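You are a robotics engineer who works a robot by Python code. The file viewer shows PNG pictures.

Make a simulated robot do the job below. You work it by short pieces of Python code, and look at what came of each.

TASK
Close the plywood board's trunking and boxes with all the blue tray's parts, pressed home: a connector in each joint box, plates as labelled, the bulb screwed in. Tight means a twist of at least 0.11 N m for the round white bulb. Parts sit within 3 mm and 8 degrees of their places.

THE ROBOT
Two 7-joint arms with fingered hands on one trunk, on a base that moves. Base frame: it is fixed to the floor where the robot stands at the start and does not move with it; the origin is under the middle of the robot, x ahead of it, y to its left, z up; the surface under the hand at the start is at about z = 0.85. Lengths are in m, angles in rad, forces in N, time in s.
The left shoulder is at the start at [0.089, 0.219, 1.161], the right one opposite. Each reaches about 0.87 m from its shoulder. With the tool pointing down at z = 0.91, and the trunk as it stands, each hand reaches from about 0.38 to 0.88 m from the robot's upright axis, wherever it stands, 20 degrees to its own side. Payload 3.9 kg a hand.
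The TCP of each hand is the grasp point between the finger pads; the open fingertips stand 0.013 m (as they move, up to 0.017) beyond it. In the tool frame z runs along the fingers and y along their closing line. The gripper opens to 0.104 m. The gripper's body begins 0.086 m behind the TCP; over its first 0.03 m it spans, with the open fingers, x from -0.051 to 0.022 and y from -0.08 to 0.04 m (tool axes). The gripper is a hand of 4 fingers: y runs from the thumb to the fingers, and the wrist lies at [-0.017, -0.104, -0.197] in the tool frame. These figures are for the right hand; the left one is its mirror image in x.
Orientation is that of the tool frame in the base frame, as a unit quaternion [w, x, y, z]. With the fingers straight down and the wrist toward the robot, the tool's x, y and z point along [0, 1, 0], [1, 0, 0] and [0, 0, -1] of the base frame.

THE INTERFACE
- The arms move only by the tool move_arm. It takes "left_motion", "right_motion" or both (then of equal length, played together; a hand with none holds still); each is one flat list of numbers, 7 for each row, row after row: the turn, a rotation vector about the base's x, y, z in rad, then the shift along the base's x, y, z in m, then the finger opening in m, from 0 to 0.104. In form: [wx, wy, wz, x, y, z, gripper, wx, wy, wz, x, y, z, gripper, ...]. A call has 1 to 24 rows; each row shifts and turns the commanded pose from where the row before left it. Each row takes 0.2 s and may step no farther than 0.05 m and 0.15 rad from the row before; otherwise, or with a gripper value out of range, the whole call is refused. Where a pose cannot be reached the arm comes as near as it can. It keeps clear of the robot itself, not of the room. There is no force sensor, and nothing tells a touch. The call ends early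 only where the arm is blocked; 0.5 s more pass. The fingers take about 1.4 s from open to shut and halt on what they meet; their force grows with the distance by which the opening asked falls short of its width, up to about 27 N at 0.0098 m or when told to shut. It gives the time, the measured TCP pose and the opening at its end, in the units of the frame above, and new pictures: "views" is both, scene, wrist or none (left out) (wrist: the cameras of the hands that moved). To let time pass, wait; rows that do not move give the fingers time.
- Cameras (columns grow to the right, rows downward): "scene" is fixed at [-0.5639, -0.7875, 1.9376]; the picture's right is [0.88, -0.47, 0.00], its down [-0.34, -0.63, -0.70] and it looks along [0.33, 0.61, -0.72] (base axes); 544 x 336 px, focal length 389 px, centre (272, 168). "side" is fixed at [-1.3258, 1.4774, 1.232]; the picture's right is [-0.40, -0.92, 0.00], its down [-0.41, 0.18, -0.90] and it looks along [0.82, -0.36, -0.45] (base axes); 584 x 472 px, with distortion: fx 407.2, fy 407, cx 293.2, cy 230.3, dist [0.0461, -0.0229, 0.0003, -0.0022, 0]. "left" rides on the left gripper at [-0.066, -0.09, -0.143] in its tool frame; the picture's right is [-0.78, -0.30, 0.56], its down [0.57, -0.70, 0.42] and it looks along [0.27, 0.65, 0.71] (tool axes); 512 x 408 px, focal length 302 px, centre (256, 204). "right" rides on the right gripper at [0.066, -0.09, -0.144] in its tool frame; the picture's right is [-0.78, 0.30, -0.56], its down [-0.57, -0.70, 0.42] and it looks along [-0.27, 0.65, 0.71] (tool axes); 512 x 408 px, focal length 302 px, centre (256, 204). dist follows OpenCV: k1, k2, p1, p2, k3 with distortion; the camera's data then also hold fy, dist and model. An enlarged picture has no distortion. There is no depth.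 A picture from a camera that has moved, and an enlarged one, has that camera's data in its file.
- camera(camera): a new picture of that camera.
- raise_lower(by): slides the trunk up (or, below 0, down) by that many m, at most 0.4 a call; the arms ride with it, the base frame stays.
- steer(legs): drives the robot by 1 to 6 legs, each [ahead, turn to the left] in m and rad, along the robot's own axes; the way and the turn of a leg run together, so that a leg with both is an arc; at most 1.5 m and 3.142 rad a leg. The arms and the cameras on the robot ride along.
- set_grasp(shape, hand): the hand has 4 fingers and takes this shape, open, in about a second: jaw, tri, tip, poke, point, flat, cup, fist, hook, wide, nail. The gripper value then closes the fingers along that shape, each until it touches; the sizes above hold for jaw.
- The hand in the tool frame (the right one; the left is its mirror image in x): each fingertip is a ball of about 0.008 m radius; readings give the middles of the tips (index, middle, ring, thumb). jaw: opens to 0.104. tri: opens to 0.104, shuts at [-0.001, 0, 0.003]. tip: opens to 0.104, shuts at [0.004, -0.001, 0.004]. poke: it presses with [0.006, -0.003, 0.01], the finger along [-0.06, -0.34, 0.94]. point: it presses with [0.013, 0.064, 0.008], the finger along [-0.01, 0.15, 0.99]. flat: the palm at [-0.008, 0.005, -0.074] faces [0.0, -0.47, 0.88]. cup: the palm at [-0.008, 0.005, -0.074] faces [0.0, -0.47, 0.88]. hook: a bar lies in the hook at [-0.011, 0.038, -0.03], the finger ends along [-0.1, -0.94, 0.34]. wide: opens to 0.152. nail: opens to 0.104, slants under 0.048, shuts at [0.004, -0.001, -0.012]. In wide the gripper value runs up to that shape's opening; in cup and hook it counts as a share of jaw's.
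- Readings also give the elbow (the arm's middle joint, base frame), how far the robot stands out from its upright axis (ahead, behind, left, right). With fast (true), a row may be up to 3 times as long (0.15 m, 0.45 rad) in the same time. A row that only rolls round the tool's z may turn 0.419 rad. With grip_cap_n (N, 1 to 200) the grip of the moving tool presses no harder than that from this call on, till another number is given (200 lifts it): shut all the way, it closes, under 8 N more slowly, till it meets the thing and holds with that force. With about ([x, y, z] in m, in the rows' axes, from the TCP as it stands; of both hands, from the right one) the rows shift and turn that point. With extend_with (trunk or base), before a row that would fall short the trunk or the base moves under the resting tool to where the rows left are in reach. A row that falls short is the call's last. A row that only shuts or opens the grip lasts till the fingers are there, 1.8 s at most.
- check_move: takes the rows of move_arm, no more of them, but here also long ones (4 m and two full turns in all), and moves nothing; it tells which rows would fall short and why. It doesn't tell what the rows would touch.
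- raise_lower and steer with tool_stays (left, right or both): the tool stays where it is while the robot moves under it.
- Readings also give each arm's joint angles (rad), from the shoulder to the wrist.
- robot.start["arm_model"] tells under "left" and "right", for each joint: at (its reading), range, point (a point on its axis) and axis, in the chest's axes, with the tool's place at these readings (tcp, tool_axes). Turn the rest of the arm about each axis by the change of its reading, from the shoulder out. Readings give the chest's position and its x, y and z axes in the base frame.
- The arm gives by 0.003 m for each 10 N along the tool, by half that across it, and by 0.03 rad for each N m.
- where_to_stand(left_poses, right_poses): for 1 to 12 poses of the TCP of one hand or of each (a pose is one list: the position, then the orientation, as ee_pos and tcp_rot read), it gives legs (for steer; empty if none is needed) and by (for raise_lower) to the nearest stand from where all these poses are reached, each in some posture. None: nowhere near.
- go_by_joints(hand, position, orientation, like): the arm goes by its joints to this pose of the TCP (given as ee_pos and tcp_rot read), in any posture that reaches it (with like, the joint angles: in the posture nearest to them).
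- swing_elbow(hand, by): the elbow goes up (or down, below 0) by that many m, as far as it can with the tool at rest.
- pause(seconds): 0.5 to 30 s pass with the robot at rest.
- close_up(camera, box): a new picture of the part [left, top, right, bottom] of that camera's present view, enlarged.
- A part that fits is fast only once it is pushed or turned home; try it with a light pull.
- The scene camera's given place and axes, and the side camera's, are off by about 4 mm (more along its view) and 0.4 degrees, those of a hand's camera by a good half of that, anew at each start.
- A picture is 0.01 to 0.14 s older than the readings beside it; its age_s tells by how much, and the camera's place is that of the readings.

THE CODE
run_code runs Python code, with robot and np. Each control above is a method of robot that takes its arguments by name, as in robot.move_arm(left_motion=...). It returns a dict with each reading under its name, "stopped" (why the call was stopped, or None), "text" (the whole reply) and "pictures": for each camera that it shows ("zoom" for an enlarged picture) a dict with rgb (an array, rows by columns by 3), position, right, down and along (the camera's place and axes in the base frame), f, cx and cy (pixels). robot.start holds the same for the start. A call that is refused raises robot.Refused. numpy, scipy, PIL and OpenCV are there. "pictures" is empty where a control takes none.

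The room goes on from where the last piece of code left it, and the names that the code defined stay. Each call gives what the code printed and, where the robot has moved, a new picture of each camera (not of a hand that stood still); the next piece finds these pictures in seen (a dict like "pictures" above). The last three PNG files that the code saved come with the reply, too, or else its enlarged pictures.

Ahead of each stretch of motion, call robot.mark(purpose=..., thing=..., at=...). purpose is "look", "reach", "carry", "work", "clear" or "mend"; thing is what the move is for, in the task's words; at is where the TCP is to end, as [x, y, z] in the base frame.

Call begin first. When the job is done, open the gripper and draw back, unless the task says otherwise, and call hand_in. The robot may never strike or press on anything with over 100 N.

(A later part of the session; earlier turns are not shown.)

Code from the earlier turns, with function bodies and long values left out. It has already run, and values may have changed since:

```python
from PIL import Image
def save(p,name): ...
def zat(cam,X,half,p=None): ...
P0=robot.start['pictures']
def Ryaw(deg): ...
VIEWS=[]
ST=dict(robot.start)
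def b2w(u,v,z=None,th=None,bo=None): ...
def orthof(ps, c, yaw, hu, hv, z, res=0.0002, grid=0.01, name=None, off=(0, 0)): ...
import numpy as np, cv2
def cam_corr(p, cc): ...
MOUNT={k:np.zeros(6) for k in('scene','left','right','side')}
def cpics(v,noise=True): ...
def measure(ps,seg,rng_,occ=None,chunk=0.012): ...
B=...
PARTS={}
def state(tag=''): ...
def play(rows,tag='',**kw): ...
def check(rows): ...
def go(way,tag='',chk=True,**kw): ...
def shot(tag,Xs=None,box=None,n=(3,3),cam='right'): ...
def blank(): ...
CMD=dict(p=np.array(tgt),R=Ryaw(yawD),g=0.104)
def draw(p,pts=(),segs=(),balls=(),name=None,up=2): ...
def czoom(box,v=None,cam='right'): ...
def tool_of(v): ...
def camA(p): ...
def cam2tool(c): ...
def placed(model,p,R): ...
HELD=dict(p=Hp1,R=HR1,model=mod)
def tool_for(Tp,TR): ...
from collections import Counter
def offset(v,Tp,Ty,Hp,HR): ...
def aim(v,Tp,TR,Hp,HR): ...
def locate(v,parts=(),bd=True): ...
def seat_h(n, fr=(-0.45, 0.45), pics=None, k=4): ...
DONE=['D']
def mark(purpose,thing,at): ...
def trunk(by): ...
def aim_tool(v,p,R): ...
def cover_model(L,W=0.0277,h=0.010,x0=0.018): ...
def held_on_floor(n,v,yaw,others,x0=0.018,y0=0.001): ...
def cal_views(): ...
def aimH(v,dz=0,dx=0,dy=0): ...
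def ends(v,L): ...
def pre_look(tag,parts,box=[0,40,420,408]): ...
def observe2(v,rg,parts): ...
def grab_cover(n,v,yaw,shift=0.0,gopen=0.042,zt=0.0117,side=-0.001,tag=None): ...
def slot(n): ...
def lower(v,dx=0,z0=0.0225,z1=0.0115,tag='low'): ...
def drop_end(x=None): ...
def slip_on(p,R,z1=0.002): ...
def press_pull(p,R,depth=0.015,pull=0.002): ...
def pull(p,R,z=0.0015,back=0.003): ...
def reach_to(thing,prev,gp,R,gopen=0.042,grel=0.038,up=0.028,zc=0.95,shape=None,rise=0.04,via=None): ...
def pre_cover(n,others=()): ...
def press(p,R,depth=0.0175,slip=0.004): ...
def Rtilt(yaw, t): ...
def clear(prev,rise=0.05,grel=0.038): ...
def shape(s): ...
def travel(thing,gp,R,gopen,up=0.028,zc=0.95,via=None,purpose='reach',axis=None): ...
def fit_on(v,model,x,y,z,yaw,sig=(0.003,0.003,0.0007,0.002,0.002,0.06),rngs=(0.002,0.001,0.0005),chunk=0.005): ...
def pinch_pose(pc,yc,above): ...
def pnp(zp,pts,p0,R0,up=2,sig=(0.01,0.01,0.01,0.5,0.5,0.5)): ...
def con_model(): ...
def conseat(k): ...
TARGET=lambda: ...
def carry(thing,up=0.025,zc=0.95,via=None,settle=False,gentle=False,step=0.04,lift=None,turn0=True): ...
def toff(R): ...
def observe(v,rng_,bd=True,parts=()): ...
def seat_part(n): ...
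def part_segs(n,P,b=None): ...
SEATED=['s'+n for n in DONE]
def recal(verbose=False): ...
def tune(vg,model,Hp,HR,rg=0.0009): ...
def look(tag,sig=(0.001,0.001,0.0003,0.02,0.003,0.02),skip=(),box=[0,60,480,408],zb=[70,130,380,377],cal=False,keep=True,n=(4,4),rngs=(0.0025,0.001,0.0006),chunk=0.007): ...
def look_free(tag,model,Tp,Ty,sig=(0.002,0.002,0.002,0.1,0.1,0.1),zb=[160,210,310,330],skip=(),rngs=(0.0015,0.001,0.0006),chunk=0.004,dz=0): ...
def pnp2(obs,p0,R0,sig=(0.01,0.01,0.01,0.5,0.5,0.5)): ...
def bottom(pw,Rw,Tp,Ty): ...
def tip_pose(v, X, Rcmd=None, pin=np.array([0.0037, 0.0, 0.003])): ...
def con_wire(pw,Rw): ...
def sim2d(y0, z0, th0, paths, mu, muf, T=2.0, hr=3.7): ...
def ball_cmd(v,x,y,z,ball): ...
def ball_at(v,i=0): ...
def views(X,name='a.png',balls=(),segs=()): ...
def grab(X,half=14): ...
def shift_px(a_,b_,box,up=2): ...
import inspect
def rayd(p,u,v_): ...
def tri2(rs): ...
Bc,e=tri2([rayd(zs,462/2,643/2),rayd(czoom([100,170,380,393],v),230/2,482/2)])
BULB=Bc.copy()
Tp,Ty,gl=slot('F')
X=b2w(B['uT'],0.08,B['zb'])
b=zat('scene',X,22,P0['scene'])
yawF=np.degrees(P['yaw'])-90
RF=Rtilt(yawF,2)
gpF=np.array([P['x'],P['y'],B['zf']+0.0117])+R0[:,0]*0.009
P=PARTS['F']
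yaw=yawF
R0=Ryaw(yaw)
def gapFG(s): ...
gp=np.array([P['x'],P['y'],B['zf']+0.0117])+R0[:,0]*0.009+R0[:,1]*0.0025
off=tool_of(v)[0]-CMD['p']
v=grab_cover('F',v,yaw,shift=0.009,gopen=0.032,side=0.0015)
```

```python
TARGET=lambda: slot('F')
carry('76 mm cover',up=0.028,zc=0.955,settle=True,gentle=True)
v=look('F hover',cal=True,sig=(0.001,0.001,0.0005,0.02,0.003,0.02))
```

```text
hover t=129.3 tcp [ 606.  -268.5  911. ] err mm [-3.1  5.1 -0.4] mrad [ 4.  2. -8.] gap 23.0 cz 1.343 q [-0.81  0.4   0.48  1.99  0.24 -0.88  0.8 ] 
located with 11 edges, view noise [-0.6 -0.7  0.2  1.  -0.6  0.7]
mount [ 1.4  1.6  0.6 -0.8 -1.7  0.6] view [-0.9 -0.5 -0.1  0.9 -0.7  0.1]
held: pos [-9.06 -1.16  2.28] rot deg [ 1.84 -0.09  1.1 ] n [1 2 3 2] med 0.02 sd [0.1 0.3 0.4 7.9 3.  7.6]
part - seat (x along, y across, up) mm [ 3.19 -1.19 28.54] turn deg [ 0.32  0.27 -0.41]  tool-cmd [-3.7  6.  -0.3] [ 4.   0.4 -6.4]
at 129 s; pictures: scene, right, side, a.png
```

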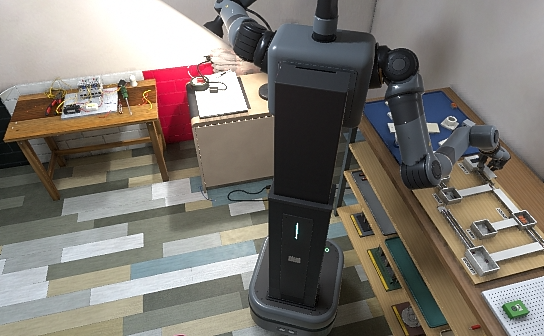

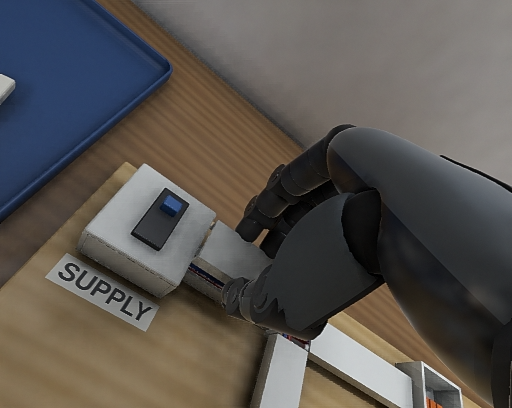

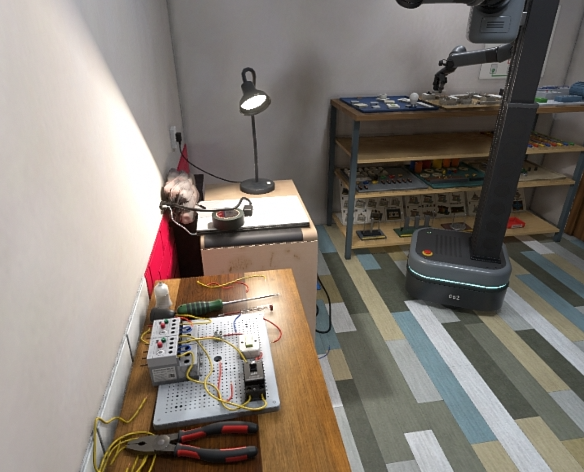

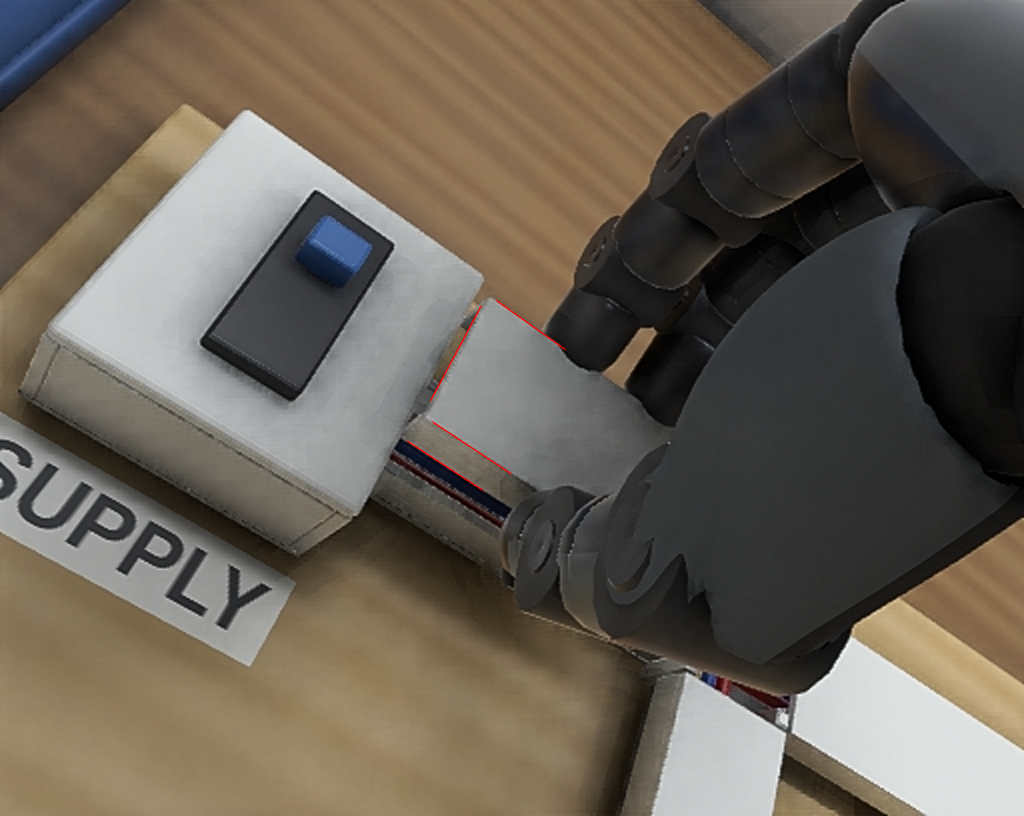

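```python
EU=b2w(1,0,0)-b2w(0,0,0); EV=b2w(0,1,0)-b2w(0,0,0); EZ=np.array([0,0,1.])
def scene_pics(X,half=22): return [cam_corr(zat('scene',X,half,P0['scene']),[MOUNT['scene']])]
def sq(u,v_,hu,hv,z,m=0.004,ch=(0.33,0.33,0.33),kind='in'):
    return {'near':(b2w(u-hu,v_-hv+m,z),b2w(u-hu,v_+hv-m,z),kind,0,EU,ch),'far':(b2w(u+hu,v_-hv+m,z),b2w(u+hu,v_+hv-m,z),kind,0,-EU,ch),
            'right':(b2w(u-hu+m,v_-hv,z),b2w(u+hu-m,v_-hv,z),kind,0,EV,ch),'left':(b2w(u-hu+m,v_+hv,z),b2w(u+hu-m,v_+hv,z),kind,0,-EV,ch)}
def edges(ps,S,rg=0.003,chunk=0.01):
    for k,s in S.items():
        o=measure(ps,s,rg,None,chunk); print(k,np.round([q[1]*1e3 for q in o],2))
S=sq(B['uT'],0.1192,0.028,0.028,B['zb']+0.003)
edges(cpics(v),S); print('scene'); edges(scene_pics(b2w(B['uT'],0.11,B['zb'])),S)
zz=czoom([60,150,260,309],v)
draw(zz,segs=list(S.values())+list(sq(B['uT'],0.1192,0.028,0.028,B['zb']-0.026).values())[:1],name='a.png')
```

```text
near [-0.72 -0.71 -0.7  -0.69]
far [-0.48 -0.51 -0.51 -0.51 -0.52]
right [ 0.64  0.62  0.59  0.6  -0.15]
left [-0.91 -0.89 -0.9  -0.59 -0.6 ]
scene
near [-1.73 -1.7 ]
far [-0.18]
right [ 0.66 -1.95]
left [-0.18 -0.26 -0.21 -0.17]
at 129 s; pictures: a.png
```

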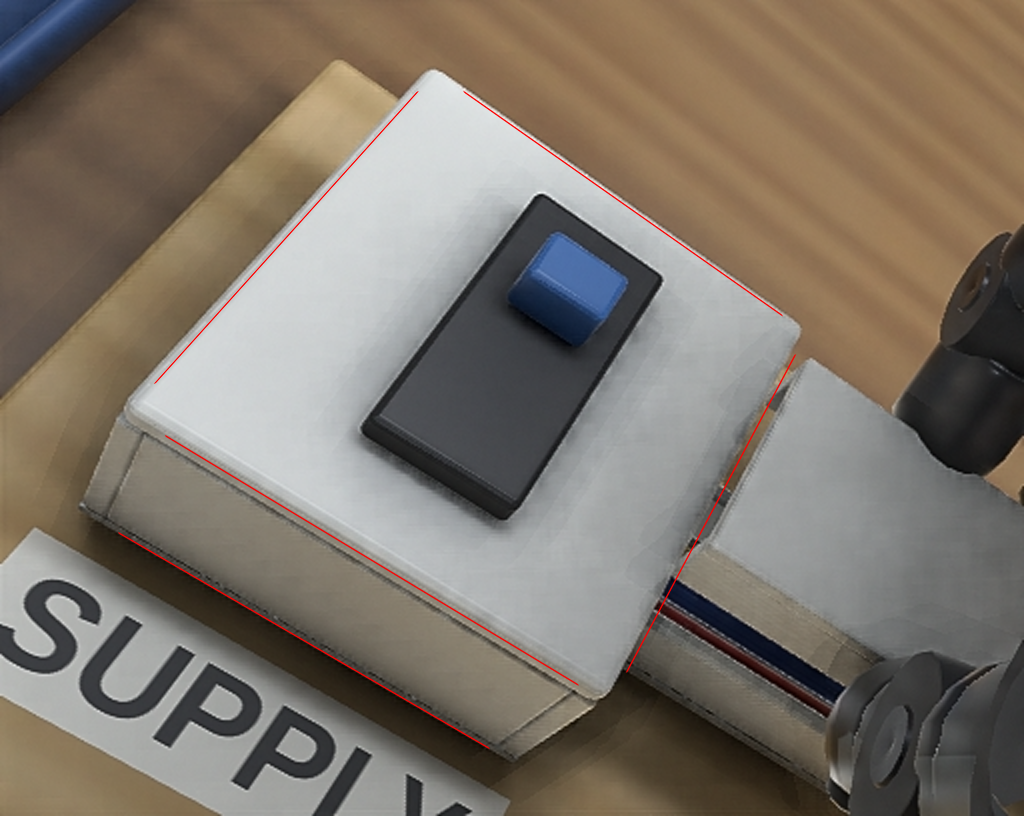

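```python
drop_end()
p,R=lower(v,dx=-0.0003,z0=0.0245)
v=look('F low',sig=(0.0001,0.001,0.0004,0.02,0.003,0.01))
```

```text
low t=130.4 tcp [ 607.3 -276.   894.1] err mm [-2.1  1.3 -0.2] mrad [ 2.  0. -0.] gap 23.7 cz 1.343 q [-0.79  0.39  0.46  1.93  0.22 -0.83  0.78] 
located with 11 edges, view noise [-1.1 -0.1 -0.4 -0.2 -0.2  0.3]
held: pos [-9.06 -0.8   2.02] rot deg [ 1.33 -0.05  1.3 ] n [2 2 2] med 0.04 sd [0.1 0.3 0.3 7.  3.  7.7]
part - seat (x along, y across, up) mm [-1.05  1.67 13.1 ] turn deg [-0.58 -0.01  0.21]  tool-cmd [-2.7  5.   1.1] [ 2.7 -0.5  0.8]
at 130 s; pictures: scene, right, side, a.png
```

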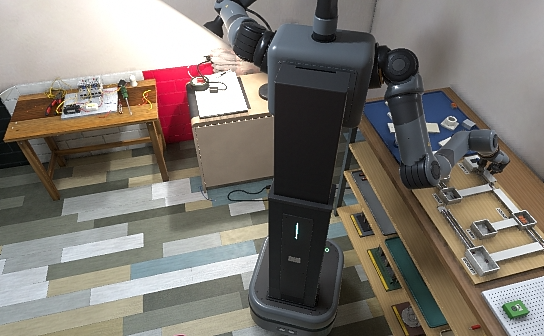

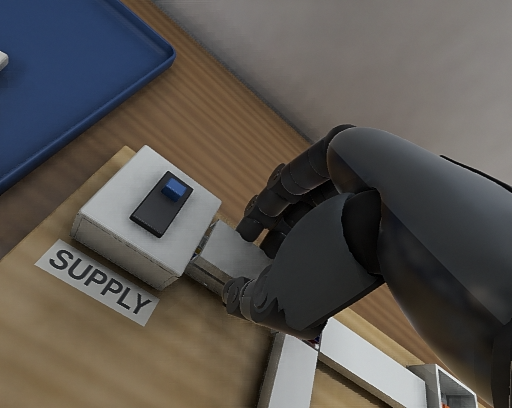

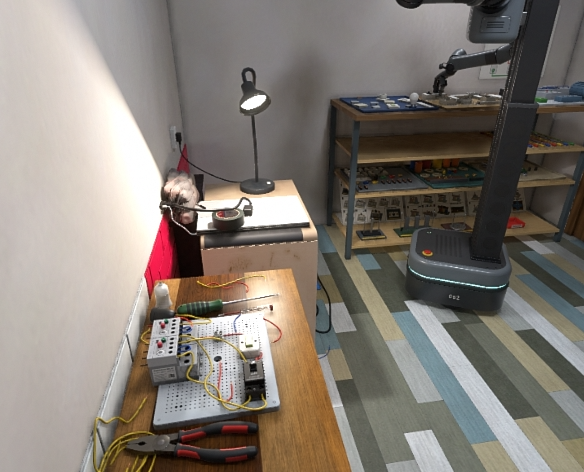

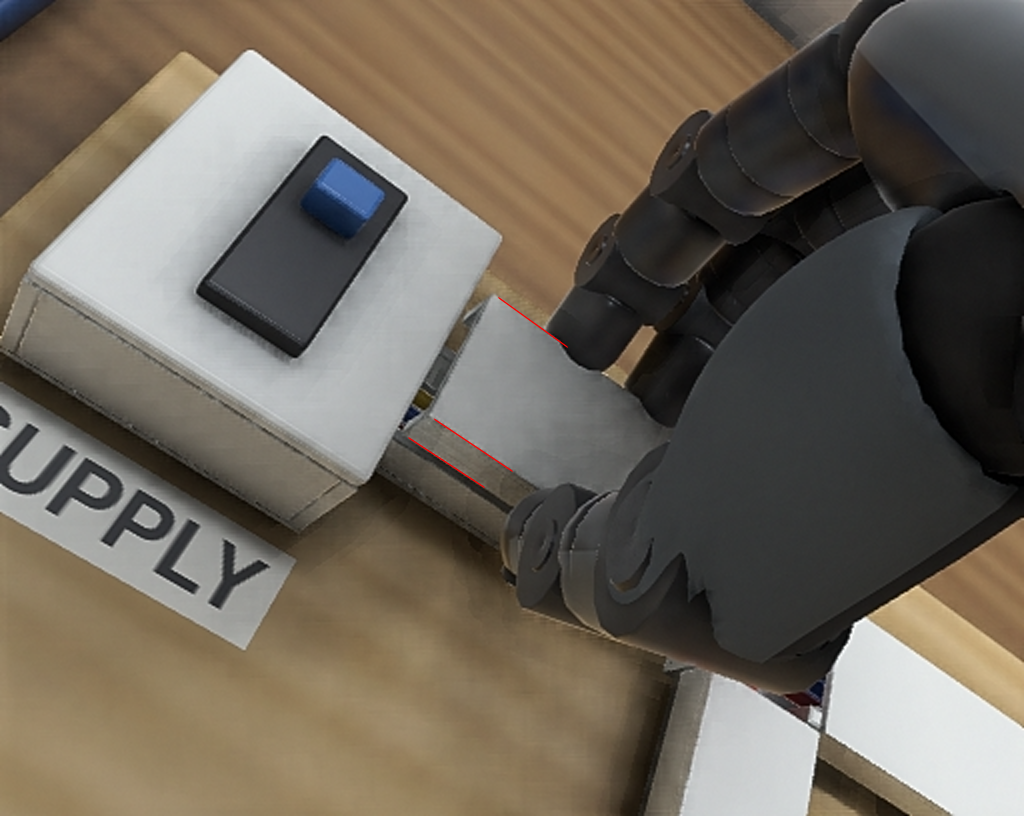

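```python
edges(cpics(v),S)
tp,tR=tool_of(v); pp=tp+tR@HELD['p']; RR=tR@HELD['R']
endseg=(pp+RR@[0.038,-0.011,0],pp+RR@[0.038,0.011,0],'any',0,-RR[:,0],(0.33,0.33,0.33))
edges(cpics(v),{'end':endseg},rg=0.001,chunk=0.005)
zz=czoom([160,200,250,300],v)
tw=[(b2w(B['uT']+s*0.0125,0.02,B['zt']),b2w(B['uT']+s*0.0125,0.0916,B['zt'])) for s in (1,-1)]
draw(zz,segs=list(S.values())+[endseg]+tw,name='a.png')
ps=scene_pics(b2w(B['uT'],0.045,B['zb']),22)
draw(ps[0],segs=list(S.values())+[endseg]+tw+placed(cover_model(0.076,x0=-0.038),pp,RR),name='b.png')
print(Counter(o[0] for o in v['obs']))
```

```text
near [-0.89 -0.9  -0.89 -0.9  -0.9 ]
far [-0.57 -0.58 -0.59 -0.6  -0.61]
right [0.73 0.73 0.76 0.82 0.74]
left [-1.09 -1.1  -1.1  -0.97]
end [0.21 0.19 0.16 0.13]
Counter({'sD_3': 4, 'sD_2': 3, 'J20': 2, 'J22': 1, 'sA_3': 1})
at 130 s; pictures: a.png, b.png
```

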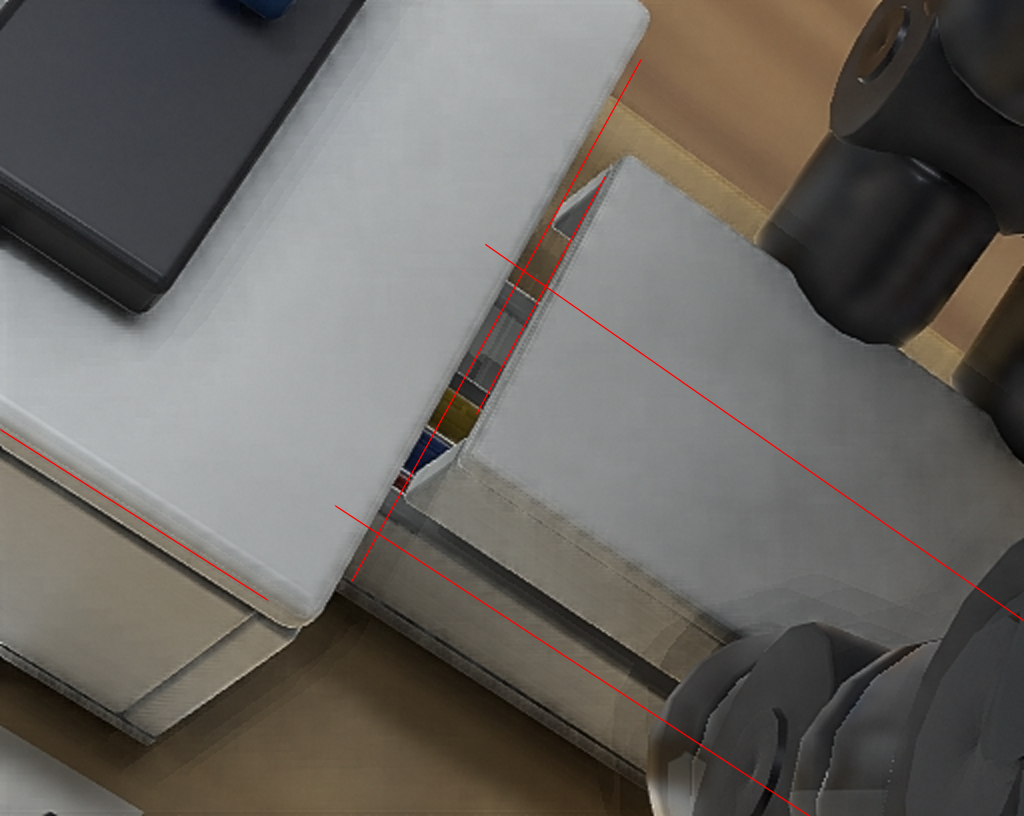

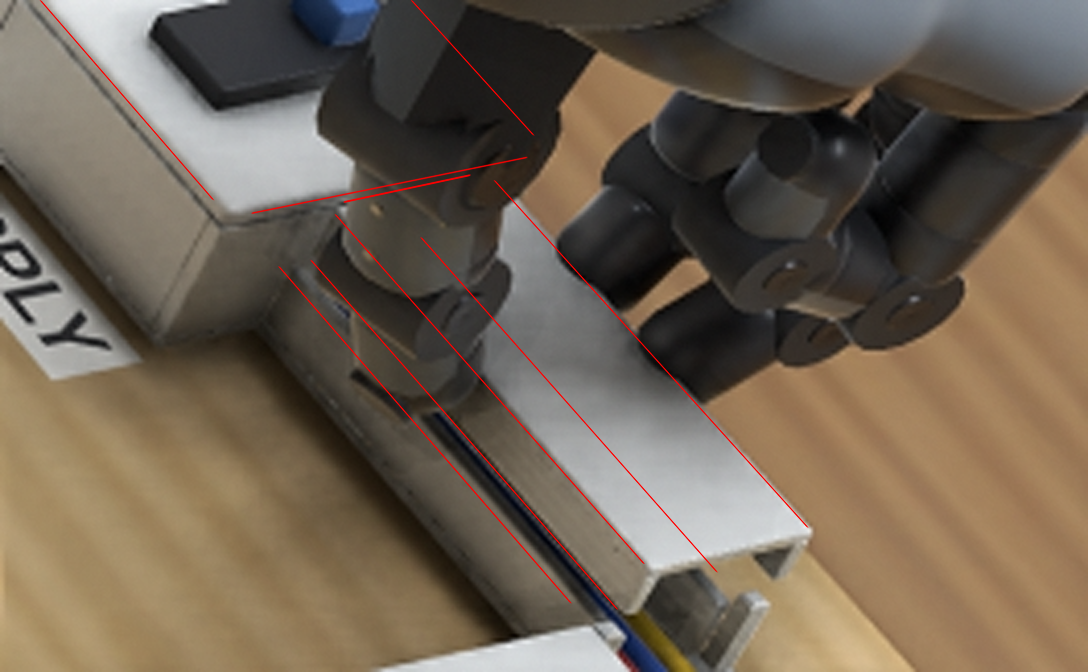

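```python
p,R=aimH(v,dx=0.0005)
slip_on(p,R)
v=look('F in',sig=(0.0001,0.001,0.0006,0.02,0.005,0.01)); ends(v,0.076); edges(cpics(v),S)
```

```text
in t=131.5 tcp [ 606.  -271.3  884.7] err mm [-2.2  4.1  1.5] mrad [3. 1. 4.] gap 23.7 cz 1.343 q [-0.78  0.39  0.45  1.91  0.21 -0.82  0.78] 
located with 8 edges, view noise [-1.  -0.3 -0.9 -0.1  0.7 -0.1]
held: pos [-9.06 -1.    1.74] rot deg [ 1.38 -0.01  1.32] n [2 2 2] med 0.02 sd [0.1 0.3 0.4 7.3 4.9 7.7]
part - seat (x along, y across, up) mm [0.59 0.04 2.29] turn deg [-0.02  0.1   0.09]  tool-cmd [-2.5  5.   1.1] [ 3.4 -1.8  2.8]
end heights (+x,-x) [np.float64(2.36), np.float64(2.23)]
near [-0.73 -0.71 -0.69 -0.68 -0.66]
far [-0.63 -0.67 -0.68 -0.7  -0.74]
right [0.47 0.5  0.58 0.47 0.47]
left [-0.62 -0.63 -0.62 -0.34 -0.58]
at 132 s; pictures: scene, right, side, a.png
```

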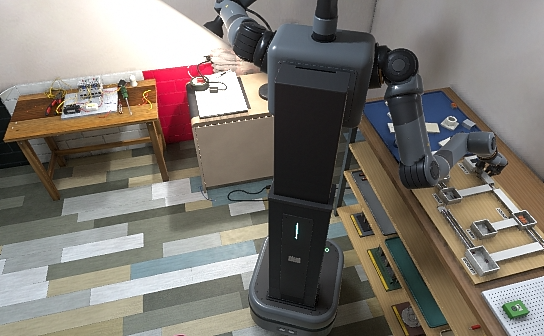

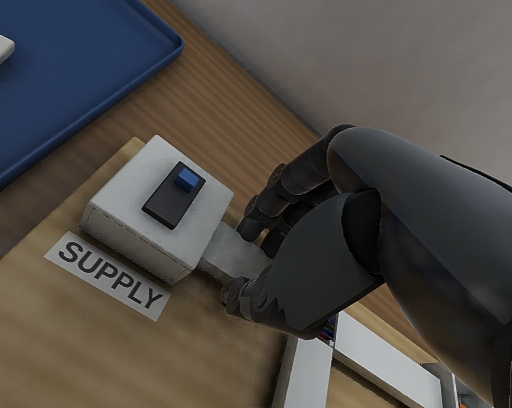

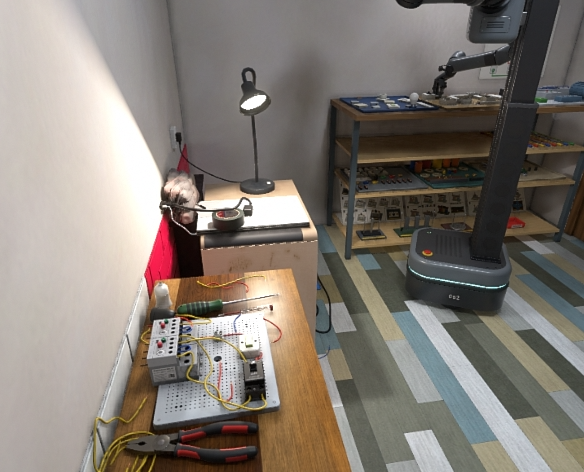

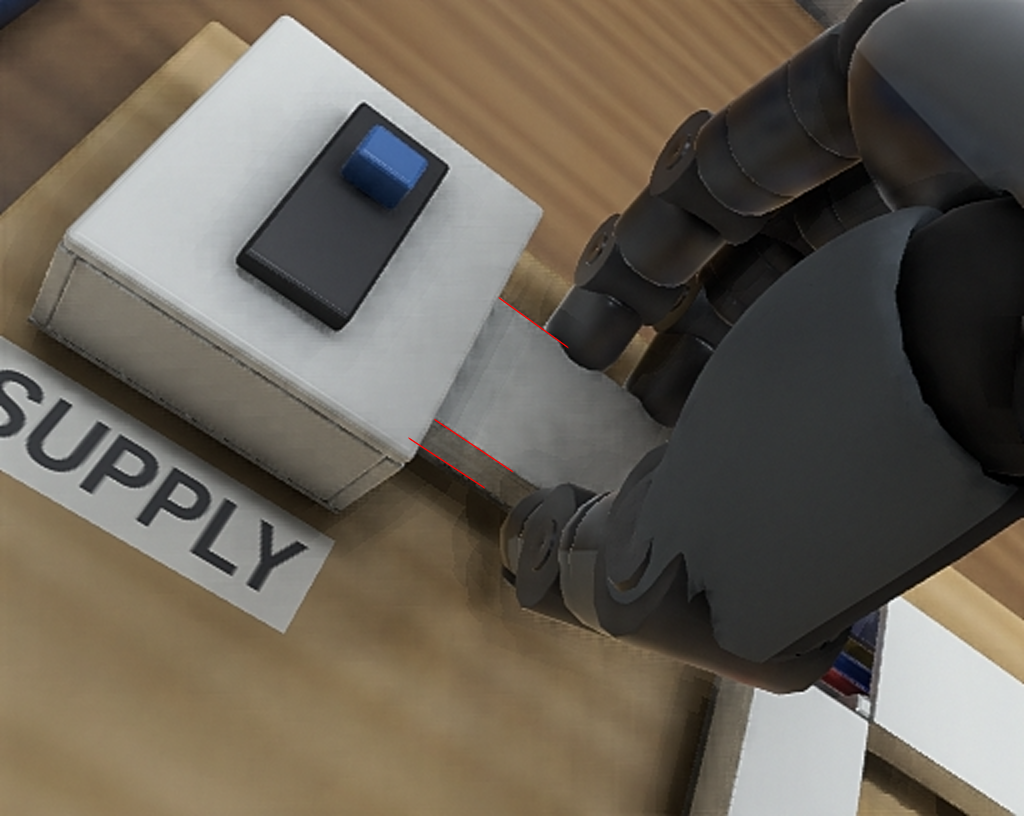

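```python
mark('work','76 mm cover',p)
press(p,R)
v=look('F press',sig=(0.0001,0.001,0.003,0.02,0.005,0.01)); ends(v,0.076); print(ST['right_fingertips']); seat_h('F')
```

```text
press t=132.8 tcp [ 605.6 -271.4  879.9] err mm [-2.6  4.  16.2] mrad [ -1. -15.   5.] gap 24.7 cz 1.343 q [-0.76  0.38  0.44  1.87  0.18 -0.79  0.78] 
located with 9 edges, view noise [ 0.1 -0.2 -0.7  0.   0.9 -0.6]
held: pos [-9.06 -1.21 -2.25] rot deg [ 2.83 -0.    1.46] n [2 2 2] med 0.02 sd [0.1 0.4 0.6 8.2 4.9 7.7]
part - seat (x along, y across, up) mm [ 1.48 -0.13  0.36] turn deg [ 0.51 -0.02  0.15]  tool-cmd [-2.1  5.9 14.7] [ -2.1 -17.    6.1]
end heights (+x,-x) [np.float64(0.35), np.float64(0.37)]
[[0.008, 0.0182, 0.0029], [-0.0111, 0.018, 0.0025], [-0.0305, -0.0047, -0.0638], [0.0003, -0.0207, 0.0018]]
seat F [[-0.19, 0.16], [-0.11, 0.24], [-0.26, -3.57], [nan, nan]]
at 133 s; pictures: scene, right, left, side, a.png
```

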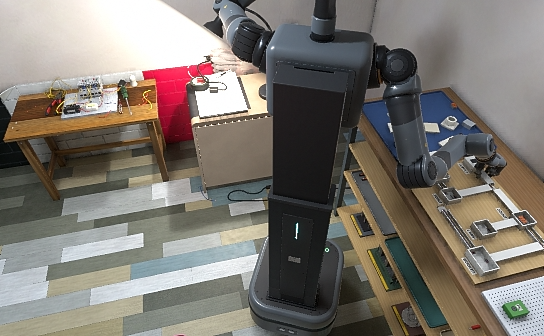

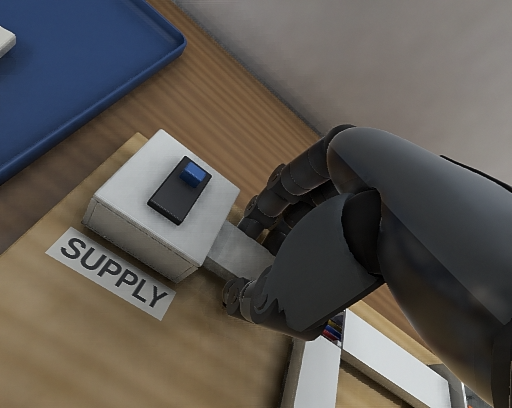

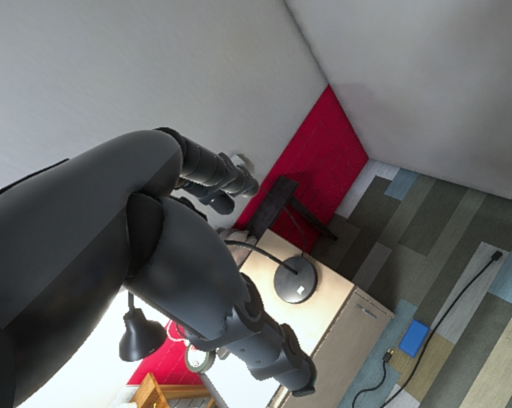

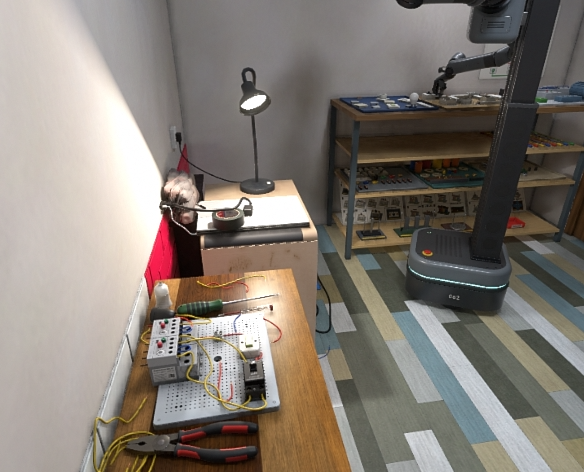

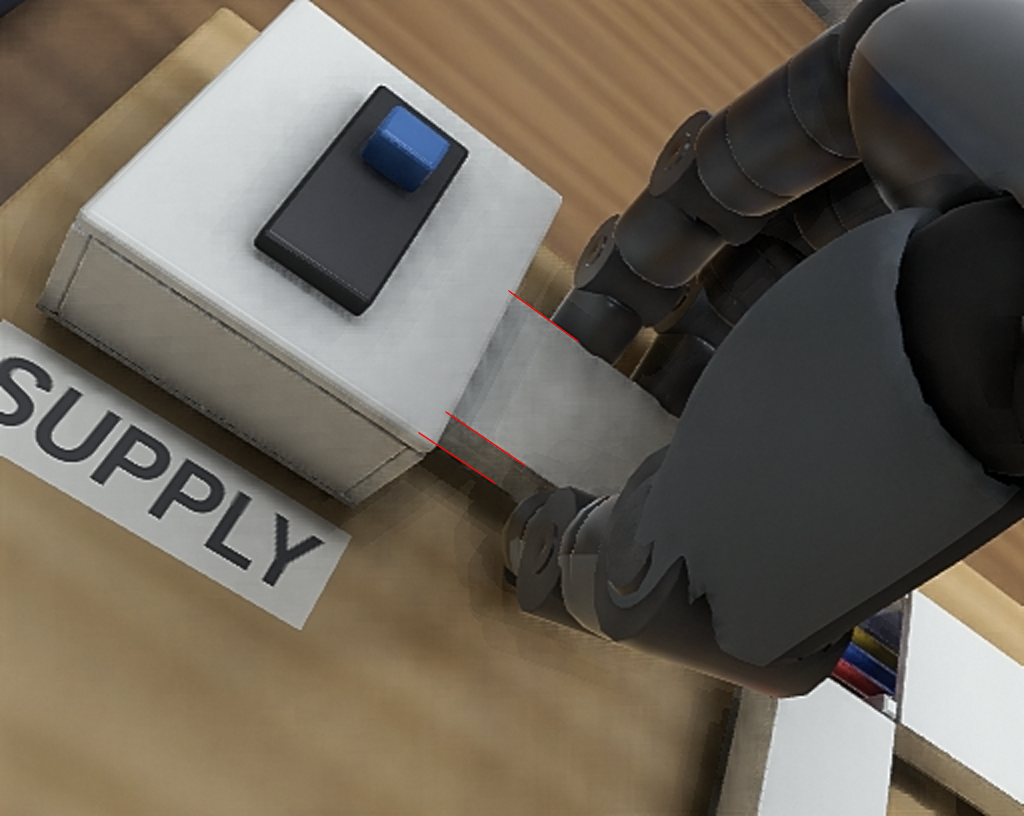

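```python
pull(p,R,0.001)
v=look('F pull',sig=(0.0001,0.001,0.003,0.02,0.005,0.01)); ends(v,0.076); seat_h('F')
```

```text
pull t=133.7 tcp [ 605.  -270.8  882. ] err mm [-3.2  4.6 -0.2] mrad [2. 0. 1.] gap 22.8 cz 1.342 q [-0.78  0.39  0.44  1.9   0.2  -0.82  0.79] 
located with 9 edges, view noise [ 0.5 -0.3 -0.4  0.3  0.7 -0.5]
held: pos [-9.06 -1.3  -0.17] rot deg [2.69 0.03 1.61] n [2 2 2] med 0.02 sd [ 0.1  0.4  0.7 10.1  4.9  8. ]
part - seat (x along, y across, up) mm [ 1.29 -0.68  0.81] turn deg [ 1.26 -0.01 -0.26]  tool-cmd [-2.7  5.8 -1.3] [ 0.8 -1.8  1.7]
end heights (+x,-x) [np.float64(0.8), np.float64(0.82)]
seat F [[-0.25, 0.08], [-0.19, 0.24], [-0.21, nan], [nan, nan]]
at 134 s; pictures: scene, left, side, a.png
```

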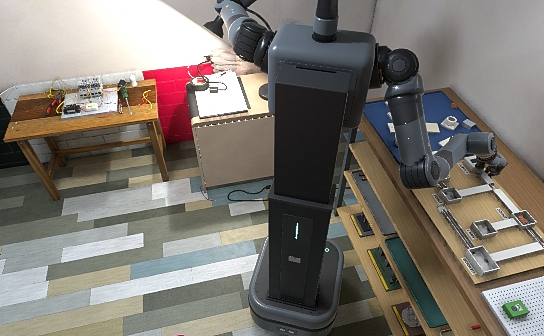

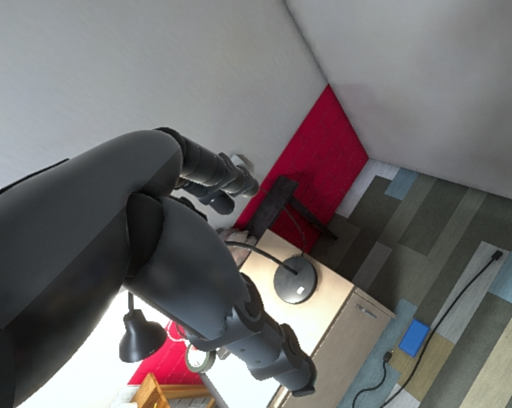

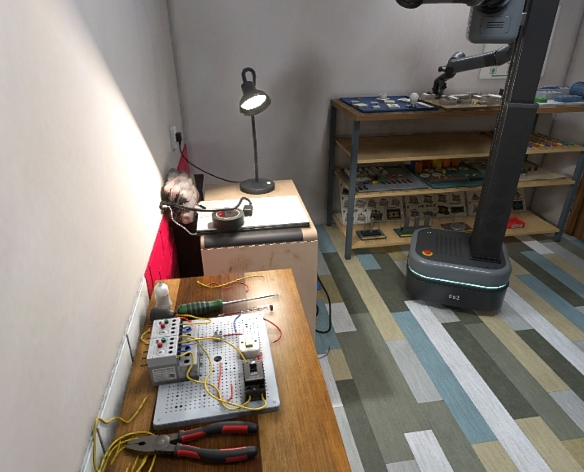

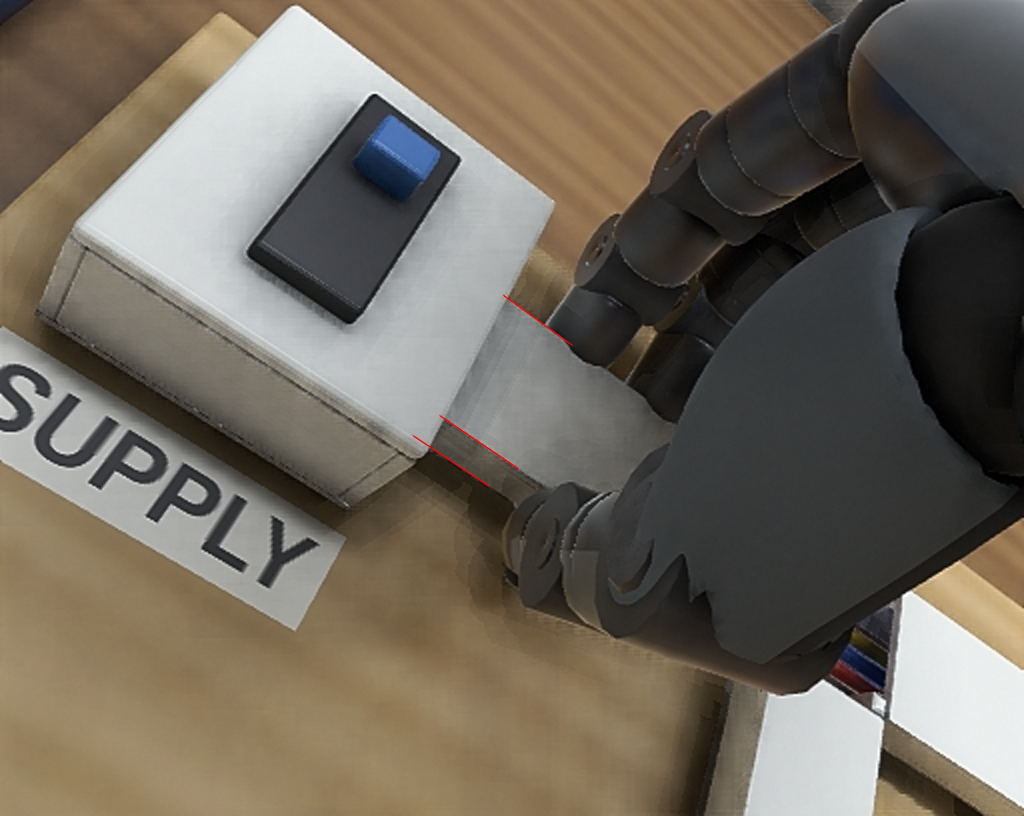

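```python
DONE.append('F'); seat_part('F'); SEATED.append('sF')
P=PARTS['G']; yawG=np.degrees(P['yaw'])-90; yaw=yawG+9; RG=Rtilt(yaw,2); R0=Ryaw(yawG)
gp=np.array([P['x'],P['y'],B['zf']+0.0117])+R0[:,0]*-0.0135+R0[:,1]*0.001
def bulb_gap(p,R):
    c=R.T@(BULB-p)*1e3; r=max(0,np.hypot(c[1]+38.5,c[2]+41.5)-10.5); return np.hypot(c[0]-11.5,r)-25
print([round(bulb_gap(gp+[0,0,h],RG),1) for h in (0,0.005,0.01,0.022)])
WOFF=np.array([-0.0023,0.0038,0.0003])
reach_to('58 mm cover','76 mm cover',gp+R0[:,0]*-0.004,RG,gopen=0.036,up=0.022,zc=0.955,via=[(np.array([0.575,-0.15,0.955]),Rtilt(-5,2),0.036)])
v=pre_cover('G'); print(bulb_gap(*tool_of(v))); seat_h('F')
```

```text
[np.float64(4.1), np.float64(4.0), np.float64(4.2), np.float64(8.0)]
open t=135.2 tcp [ 604.  -271.9  883.1] err mm [-4.2  3.5  0.9] mrad [2. 0. 4.] gap 38.0 cz 1.343 q [-0.78  0.39  0.44  1.91  0.2  -0.82  0.79] 
pre t=137.9 tcp [495.2 -20.5 887.5] err mm [-3.   2.5 -0.2] mrad [ 2. -3. -2.] gap 37.0 cz 1.342 q [-0.73  0.24 -0.11  2.2  -0.33 -1.04  1.01] 
Counter({'G_3': 7, 'G_1': 2, 'G_2': 2, 'G_0': 1}) [ 1.1  0.7 -0.1 -0.4  1.1 -0.7] tool-cmd [-2.7  4.6  0.6]
10.863189956037616
seat F [[-0.21, 0.04], [-0.22, 0.06], [-0.24, 0.04], [-0.3, -0.08]]
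at 138 s; pictures: scene, right, side, a.png
```

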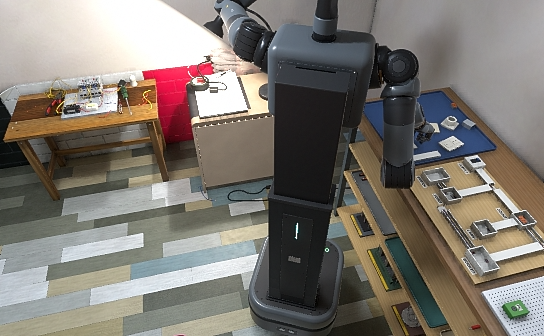

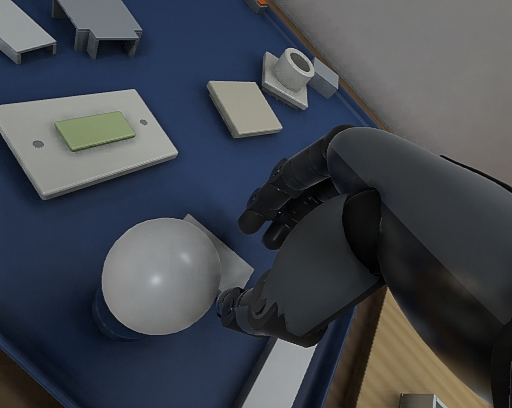

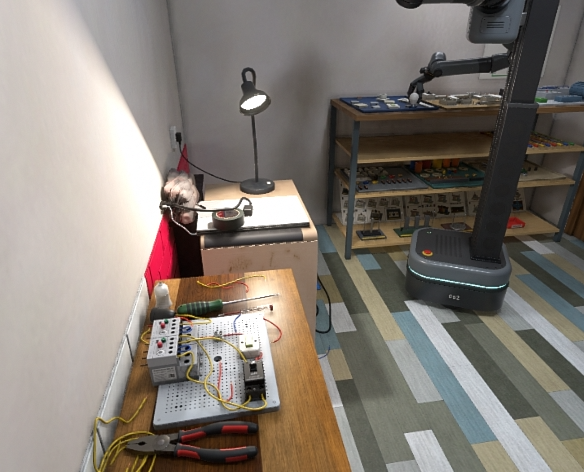

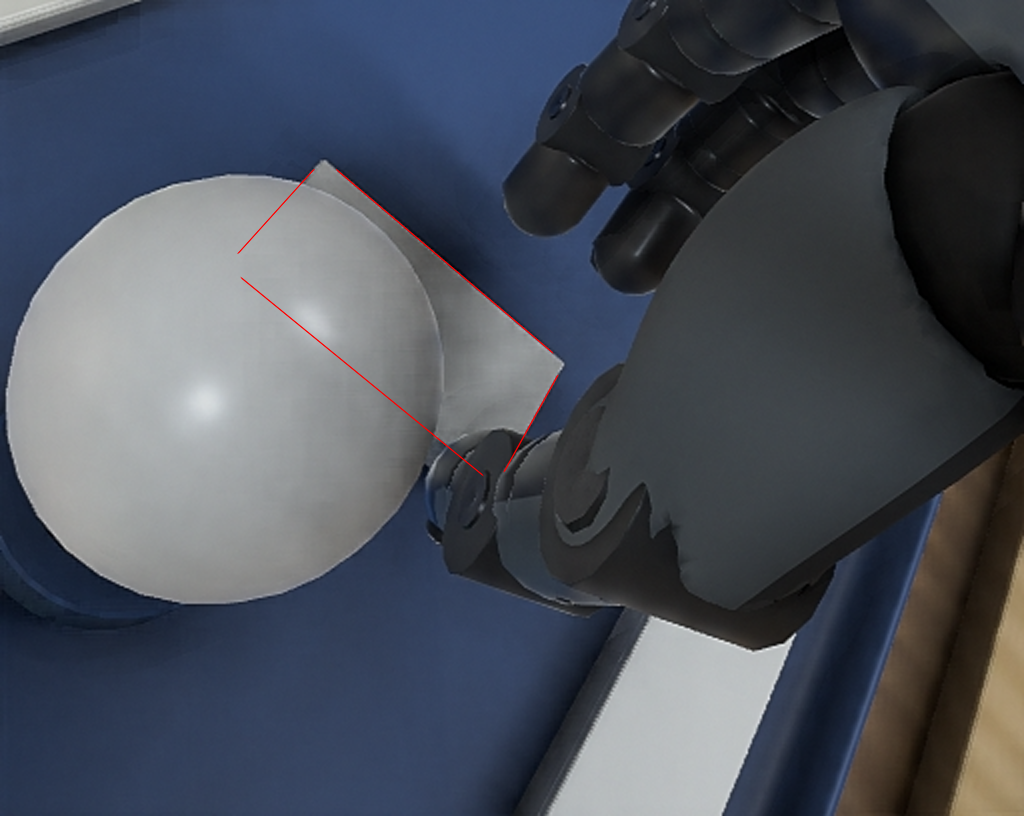

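```python
p,R=aim_tool(v,gp,Ryaw(yaw)); print(bulb_gap(gp,Ryaw(yaw)))
c0=CMD['p']
rows=[((c0+p)/2+(c0-p)*[0.25,0.25,0],R,0.036),(p+[0,0,0.004],R,0.036),(p,R,0.036),(p,R,0.018)]
play(rows,'grip'); print(ST['right_fingertips'])
v=shot('G grip',box=[0,60,420,408],n=(4,4))
draw(czoom([70,130,380,377],v),segs=list(part_segs('G',PARTS['G']).values())[:4],name='a.png')
```

```text
2.8543041860314773
grip t=140.1 tcp [496.8 -16.9 866.1] err mm [-2.3  3.   0.7] mrad [ 0.  1. -3.] gap 23.2 cz 1.342 q [-0.69  0.22 -0.13  2.12 -0.38 -1.04  1.02] 
[[0.0075, 0.0189, 0.0042], [-0.0104, 0.0185, 0.0033], [-0.0301, -0.0074, -0.0581], [0.0, -0.0193, 0.0017]]
at 140 s; pictures: scene, right, side, a.png
```

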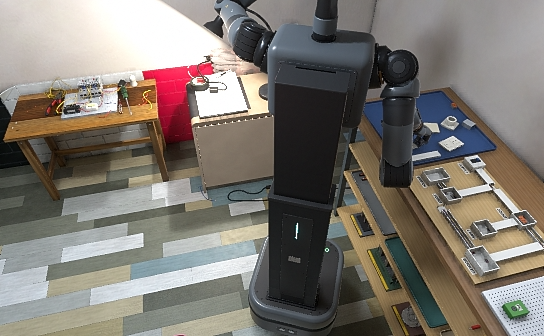

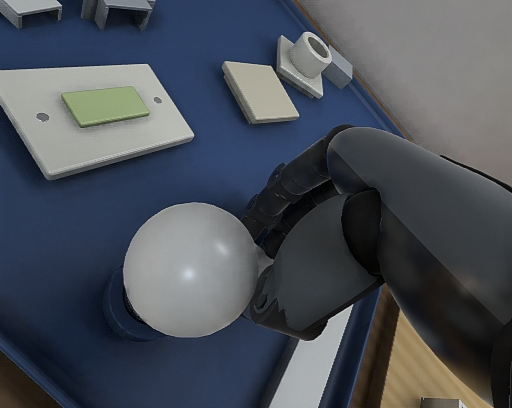

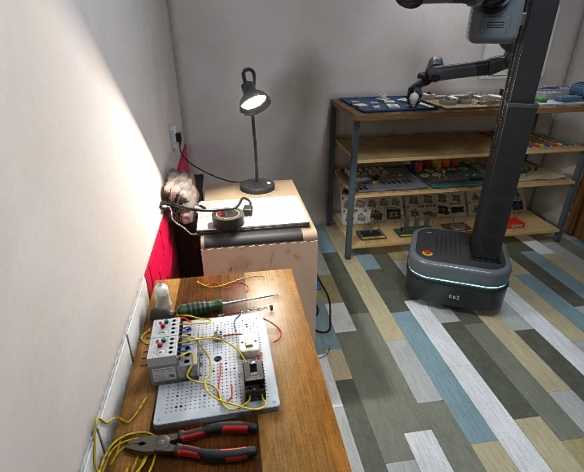

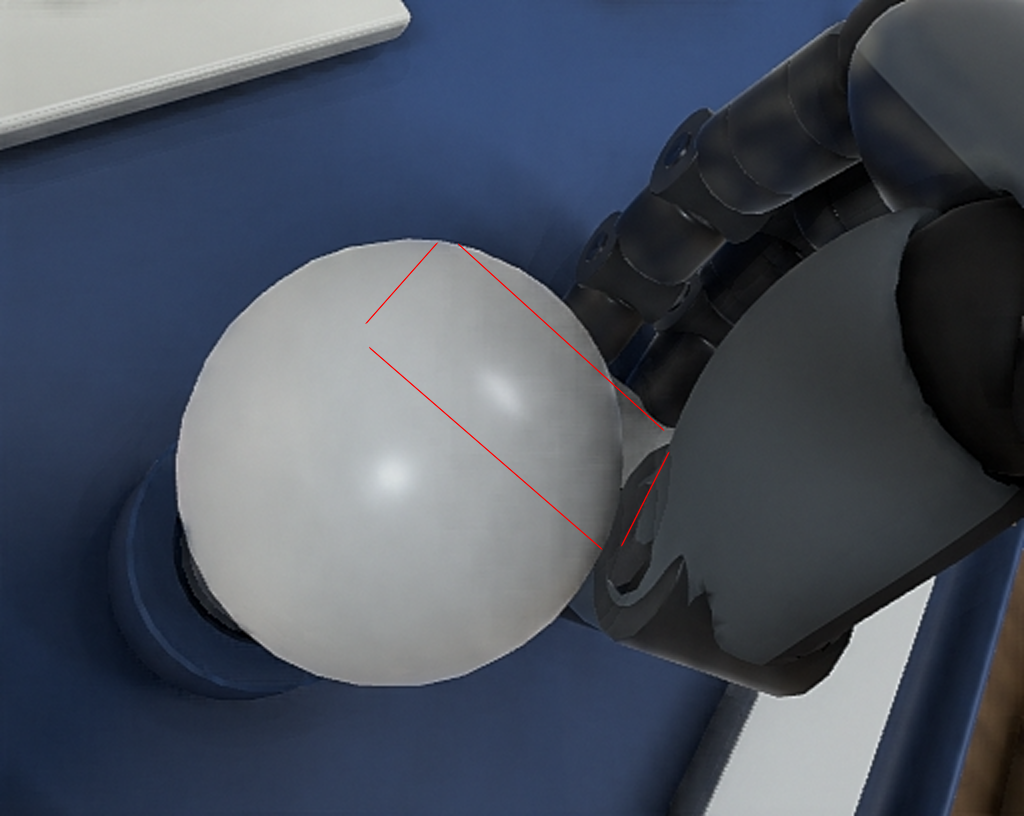

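```python
HELD.update(p=np.array([0.013,-0.0002,0.002]),R=np.eye(3),model=cover_model(PARTS['G']['L'],x0=0.002))
TARGET=lambda: slot('G')
print(slot('G'))
carry('58 mm cover',up=0.026,zc=0.955,settle=True,gentle=True,lift=np.array([0.016,-0.012,0.03]),turn0=False,via=[(np.array([0.56,-0.11,0.95]),Ryaw(-3),0.018),(np.array([0.585,-0.33,0.955]),Ryaw(-9),0.018)])
v=look('G hover',cal=False,sig=(0.003,0.002,0.0005,0.02,0.003,0.06),rngs=(0.004,0.002,0.001,0.0006))
```

```text
(array([ 0.54153339, -0.53801052,  0.88022596]), np.float64(-13.31986870519145), np.float64(0.05949559012117703))
hover t=144.4 tcp [ 538.6 -552.   909.8] err mm [-3.3  2.7  1.5] mrad [-3.  1. -3.] gap 22.9 cz 1.343 q [-0.84  0.42  1.03  1.44  1.08 -0.78 -0.23] 
located with 28 edges, view noise [ 0.3  1.   1.3  0.1  0.2 -1.1]
held: pos [13.55  0.26  1.73] rot deg [1.85 0.08 4.39] n [4 4 3 4] med 0.03 sd [0.1 0.2 0.4 5.4 2.9 4.7]
part - seat (x along, y across, up) mm [-0.19  1.17 26.57] turn deg [ 0.23 -0.02 -4.46]  tool-cmd [-2.7  3.1  0.3] [-3.4 -1.5 -1.3]
at 144 s; pictures: scene, right, side, a.png
```

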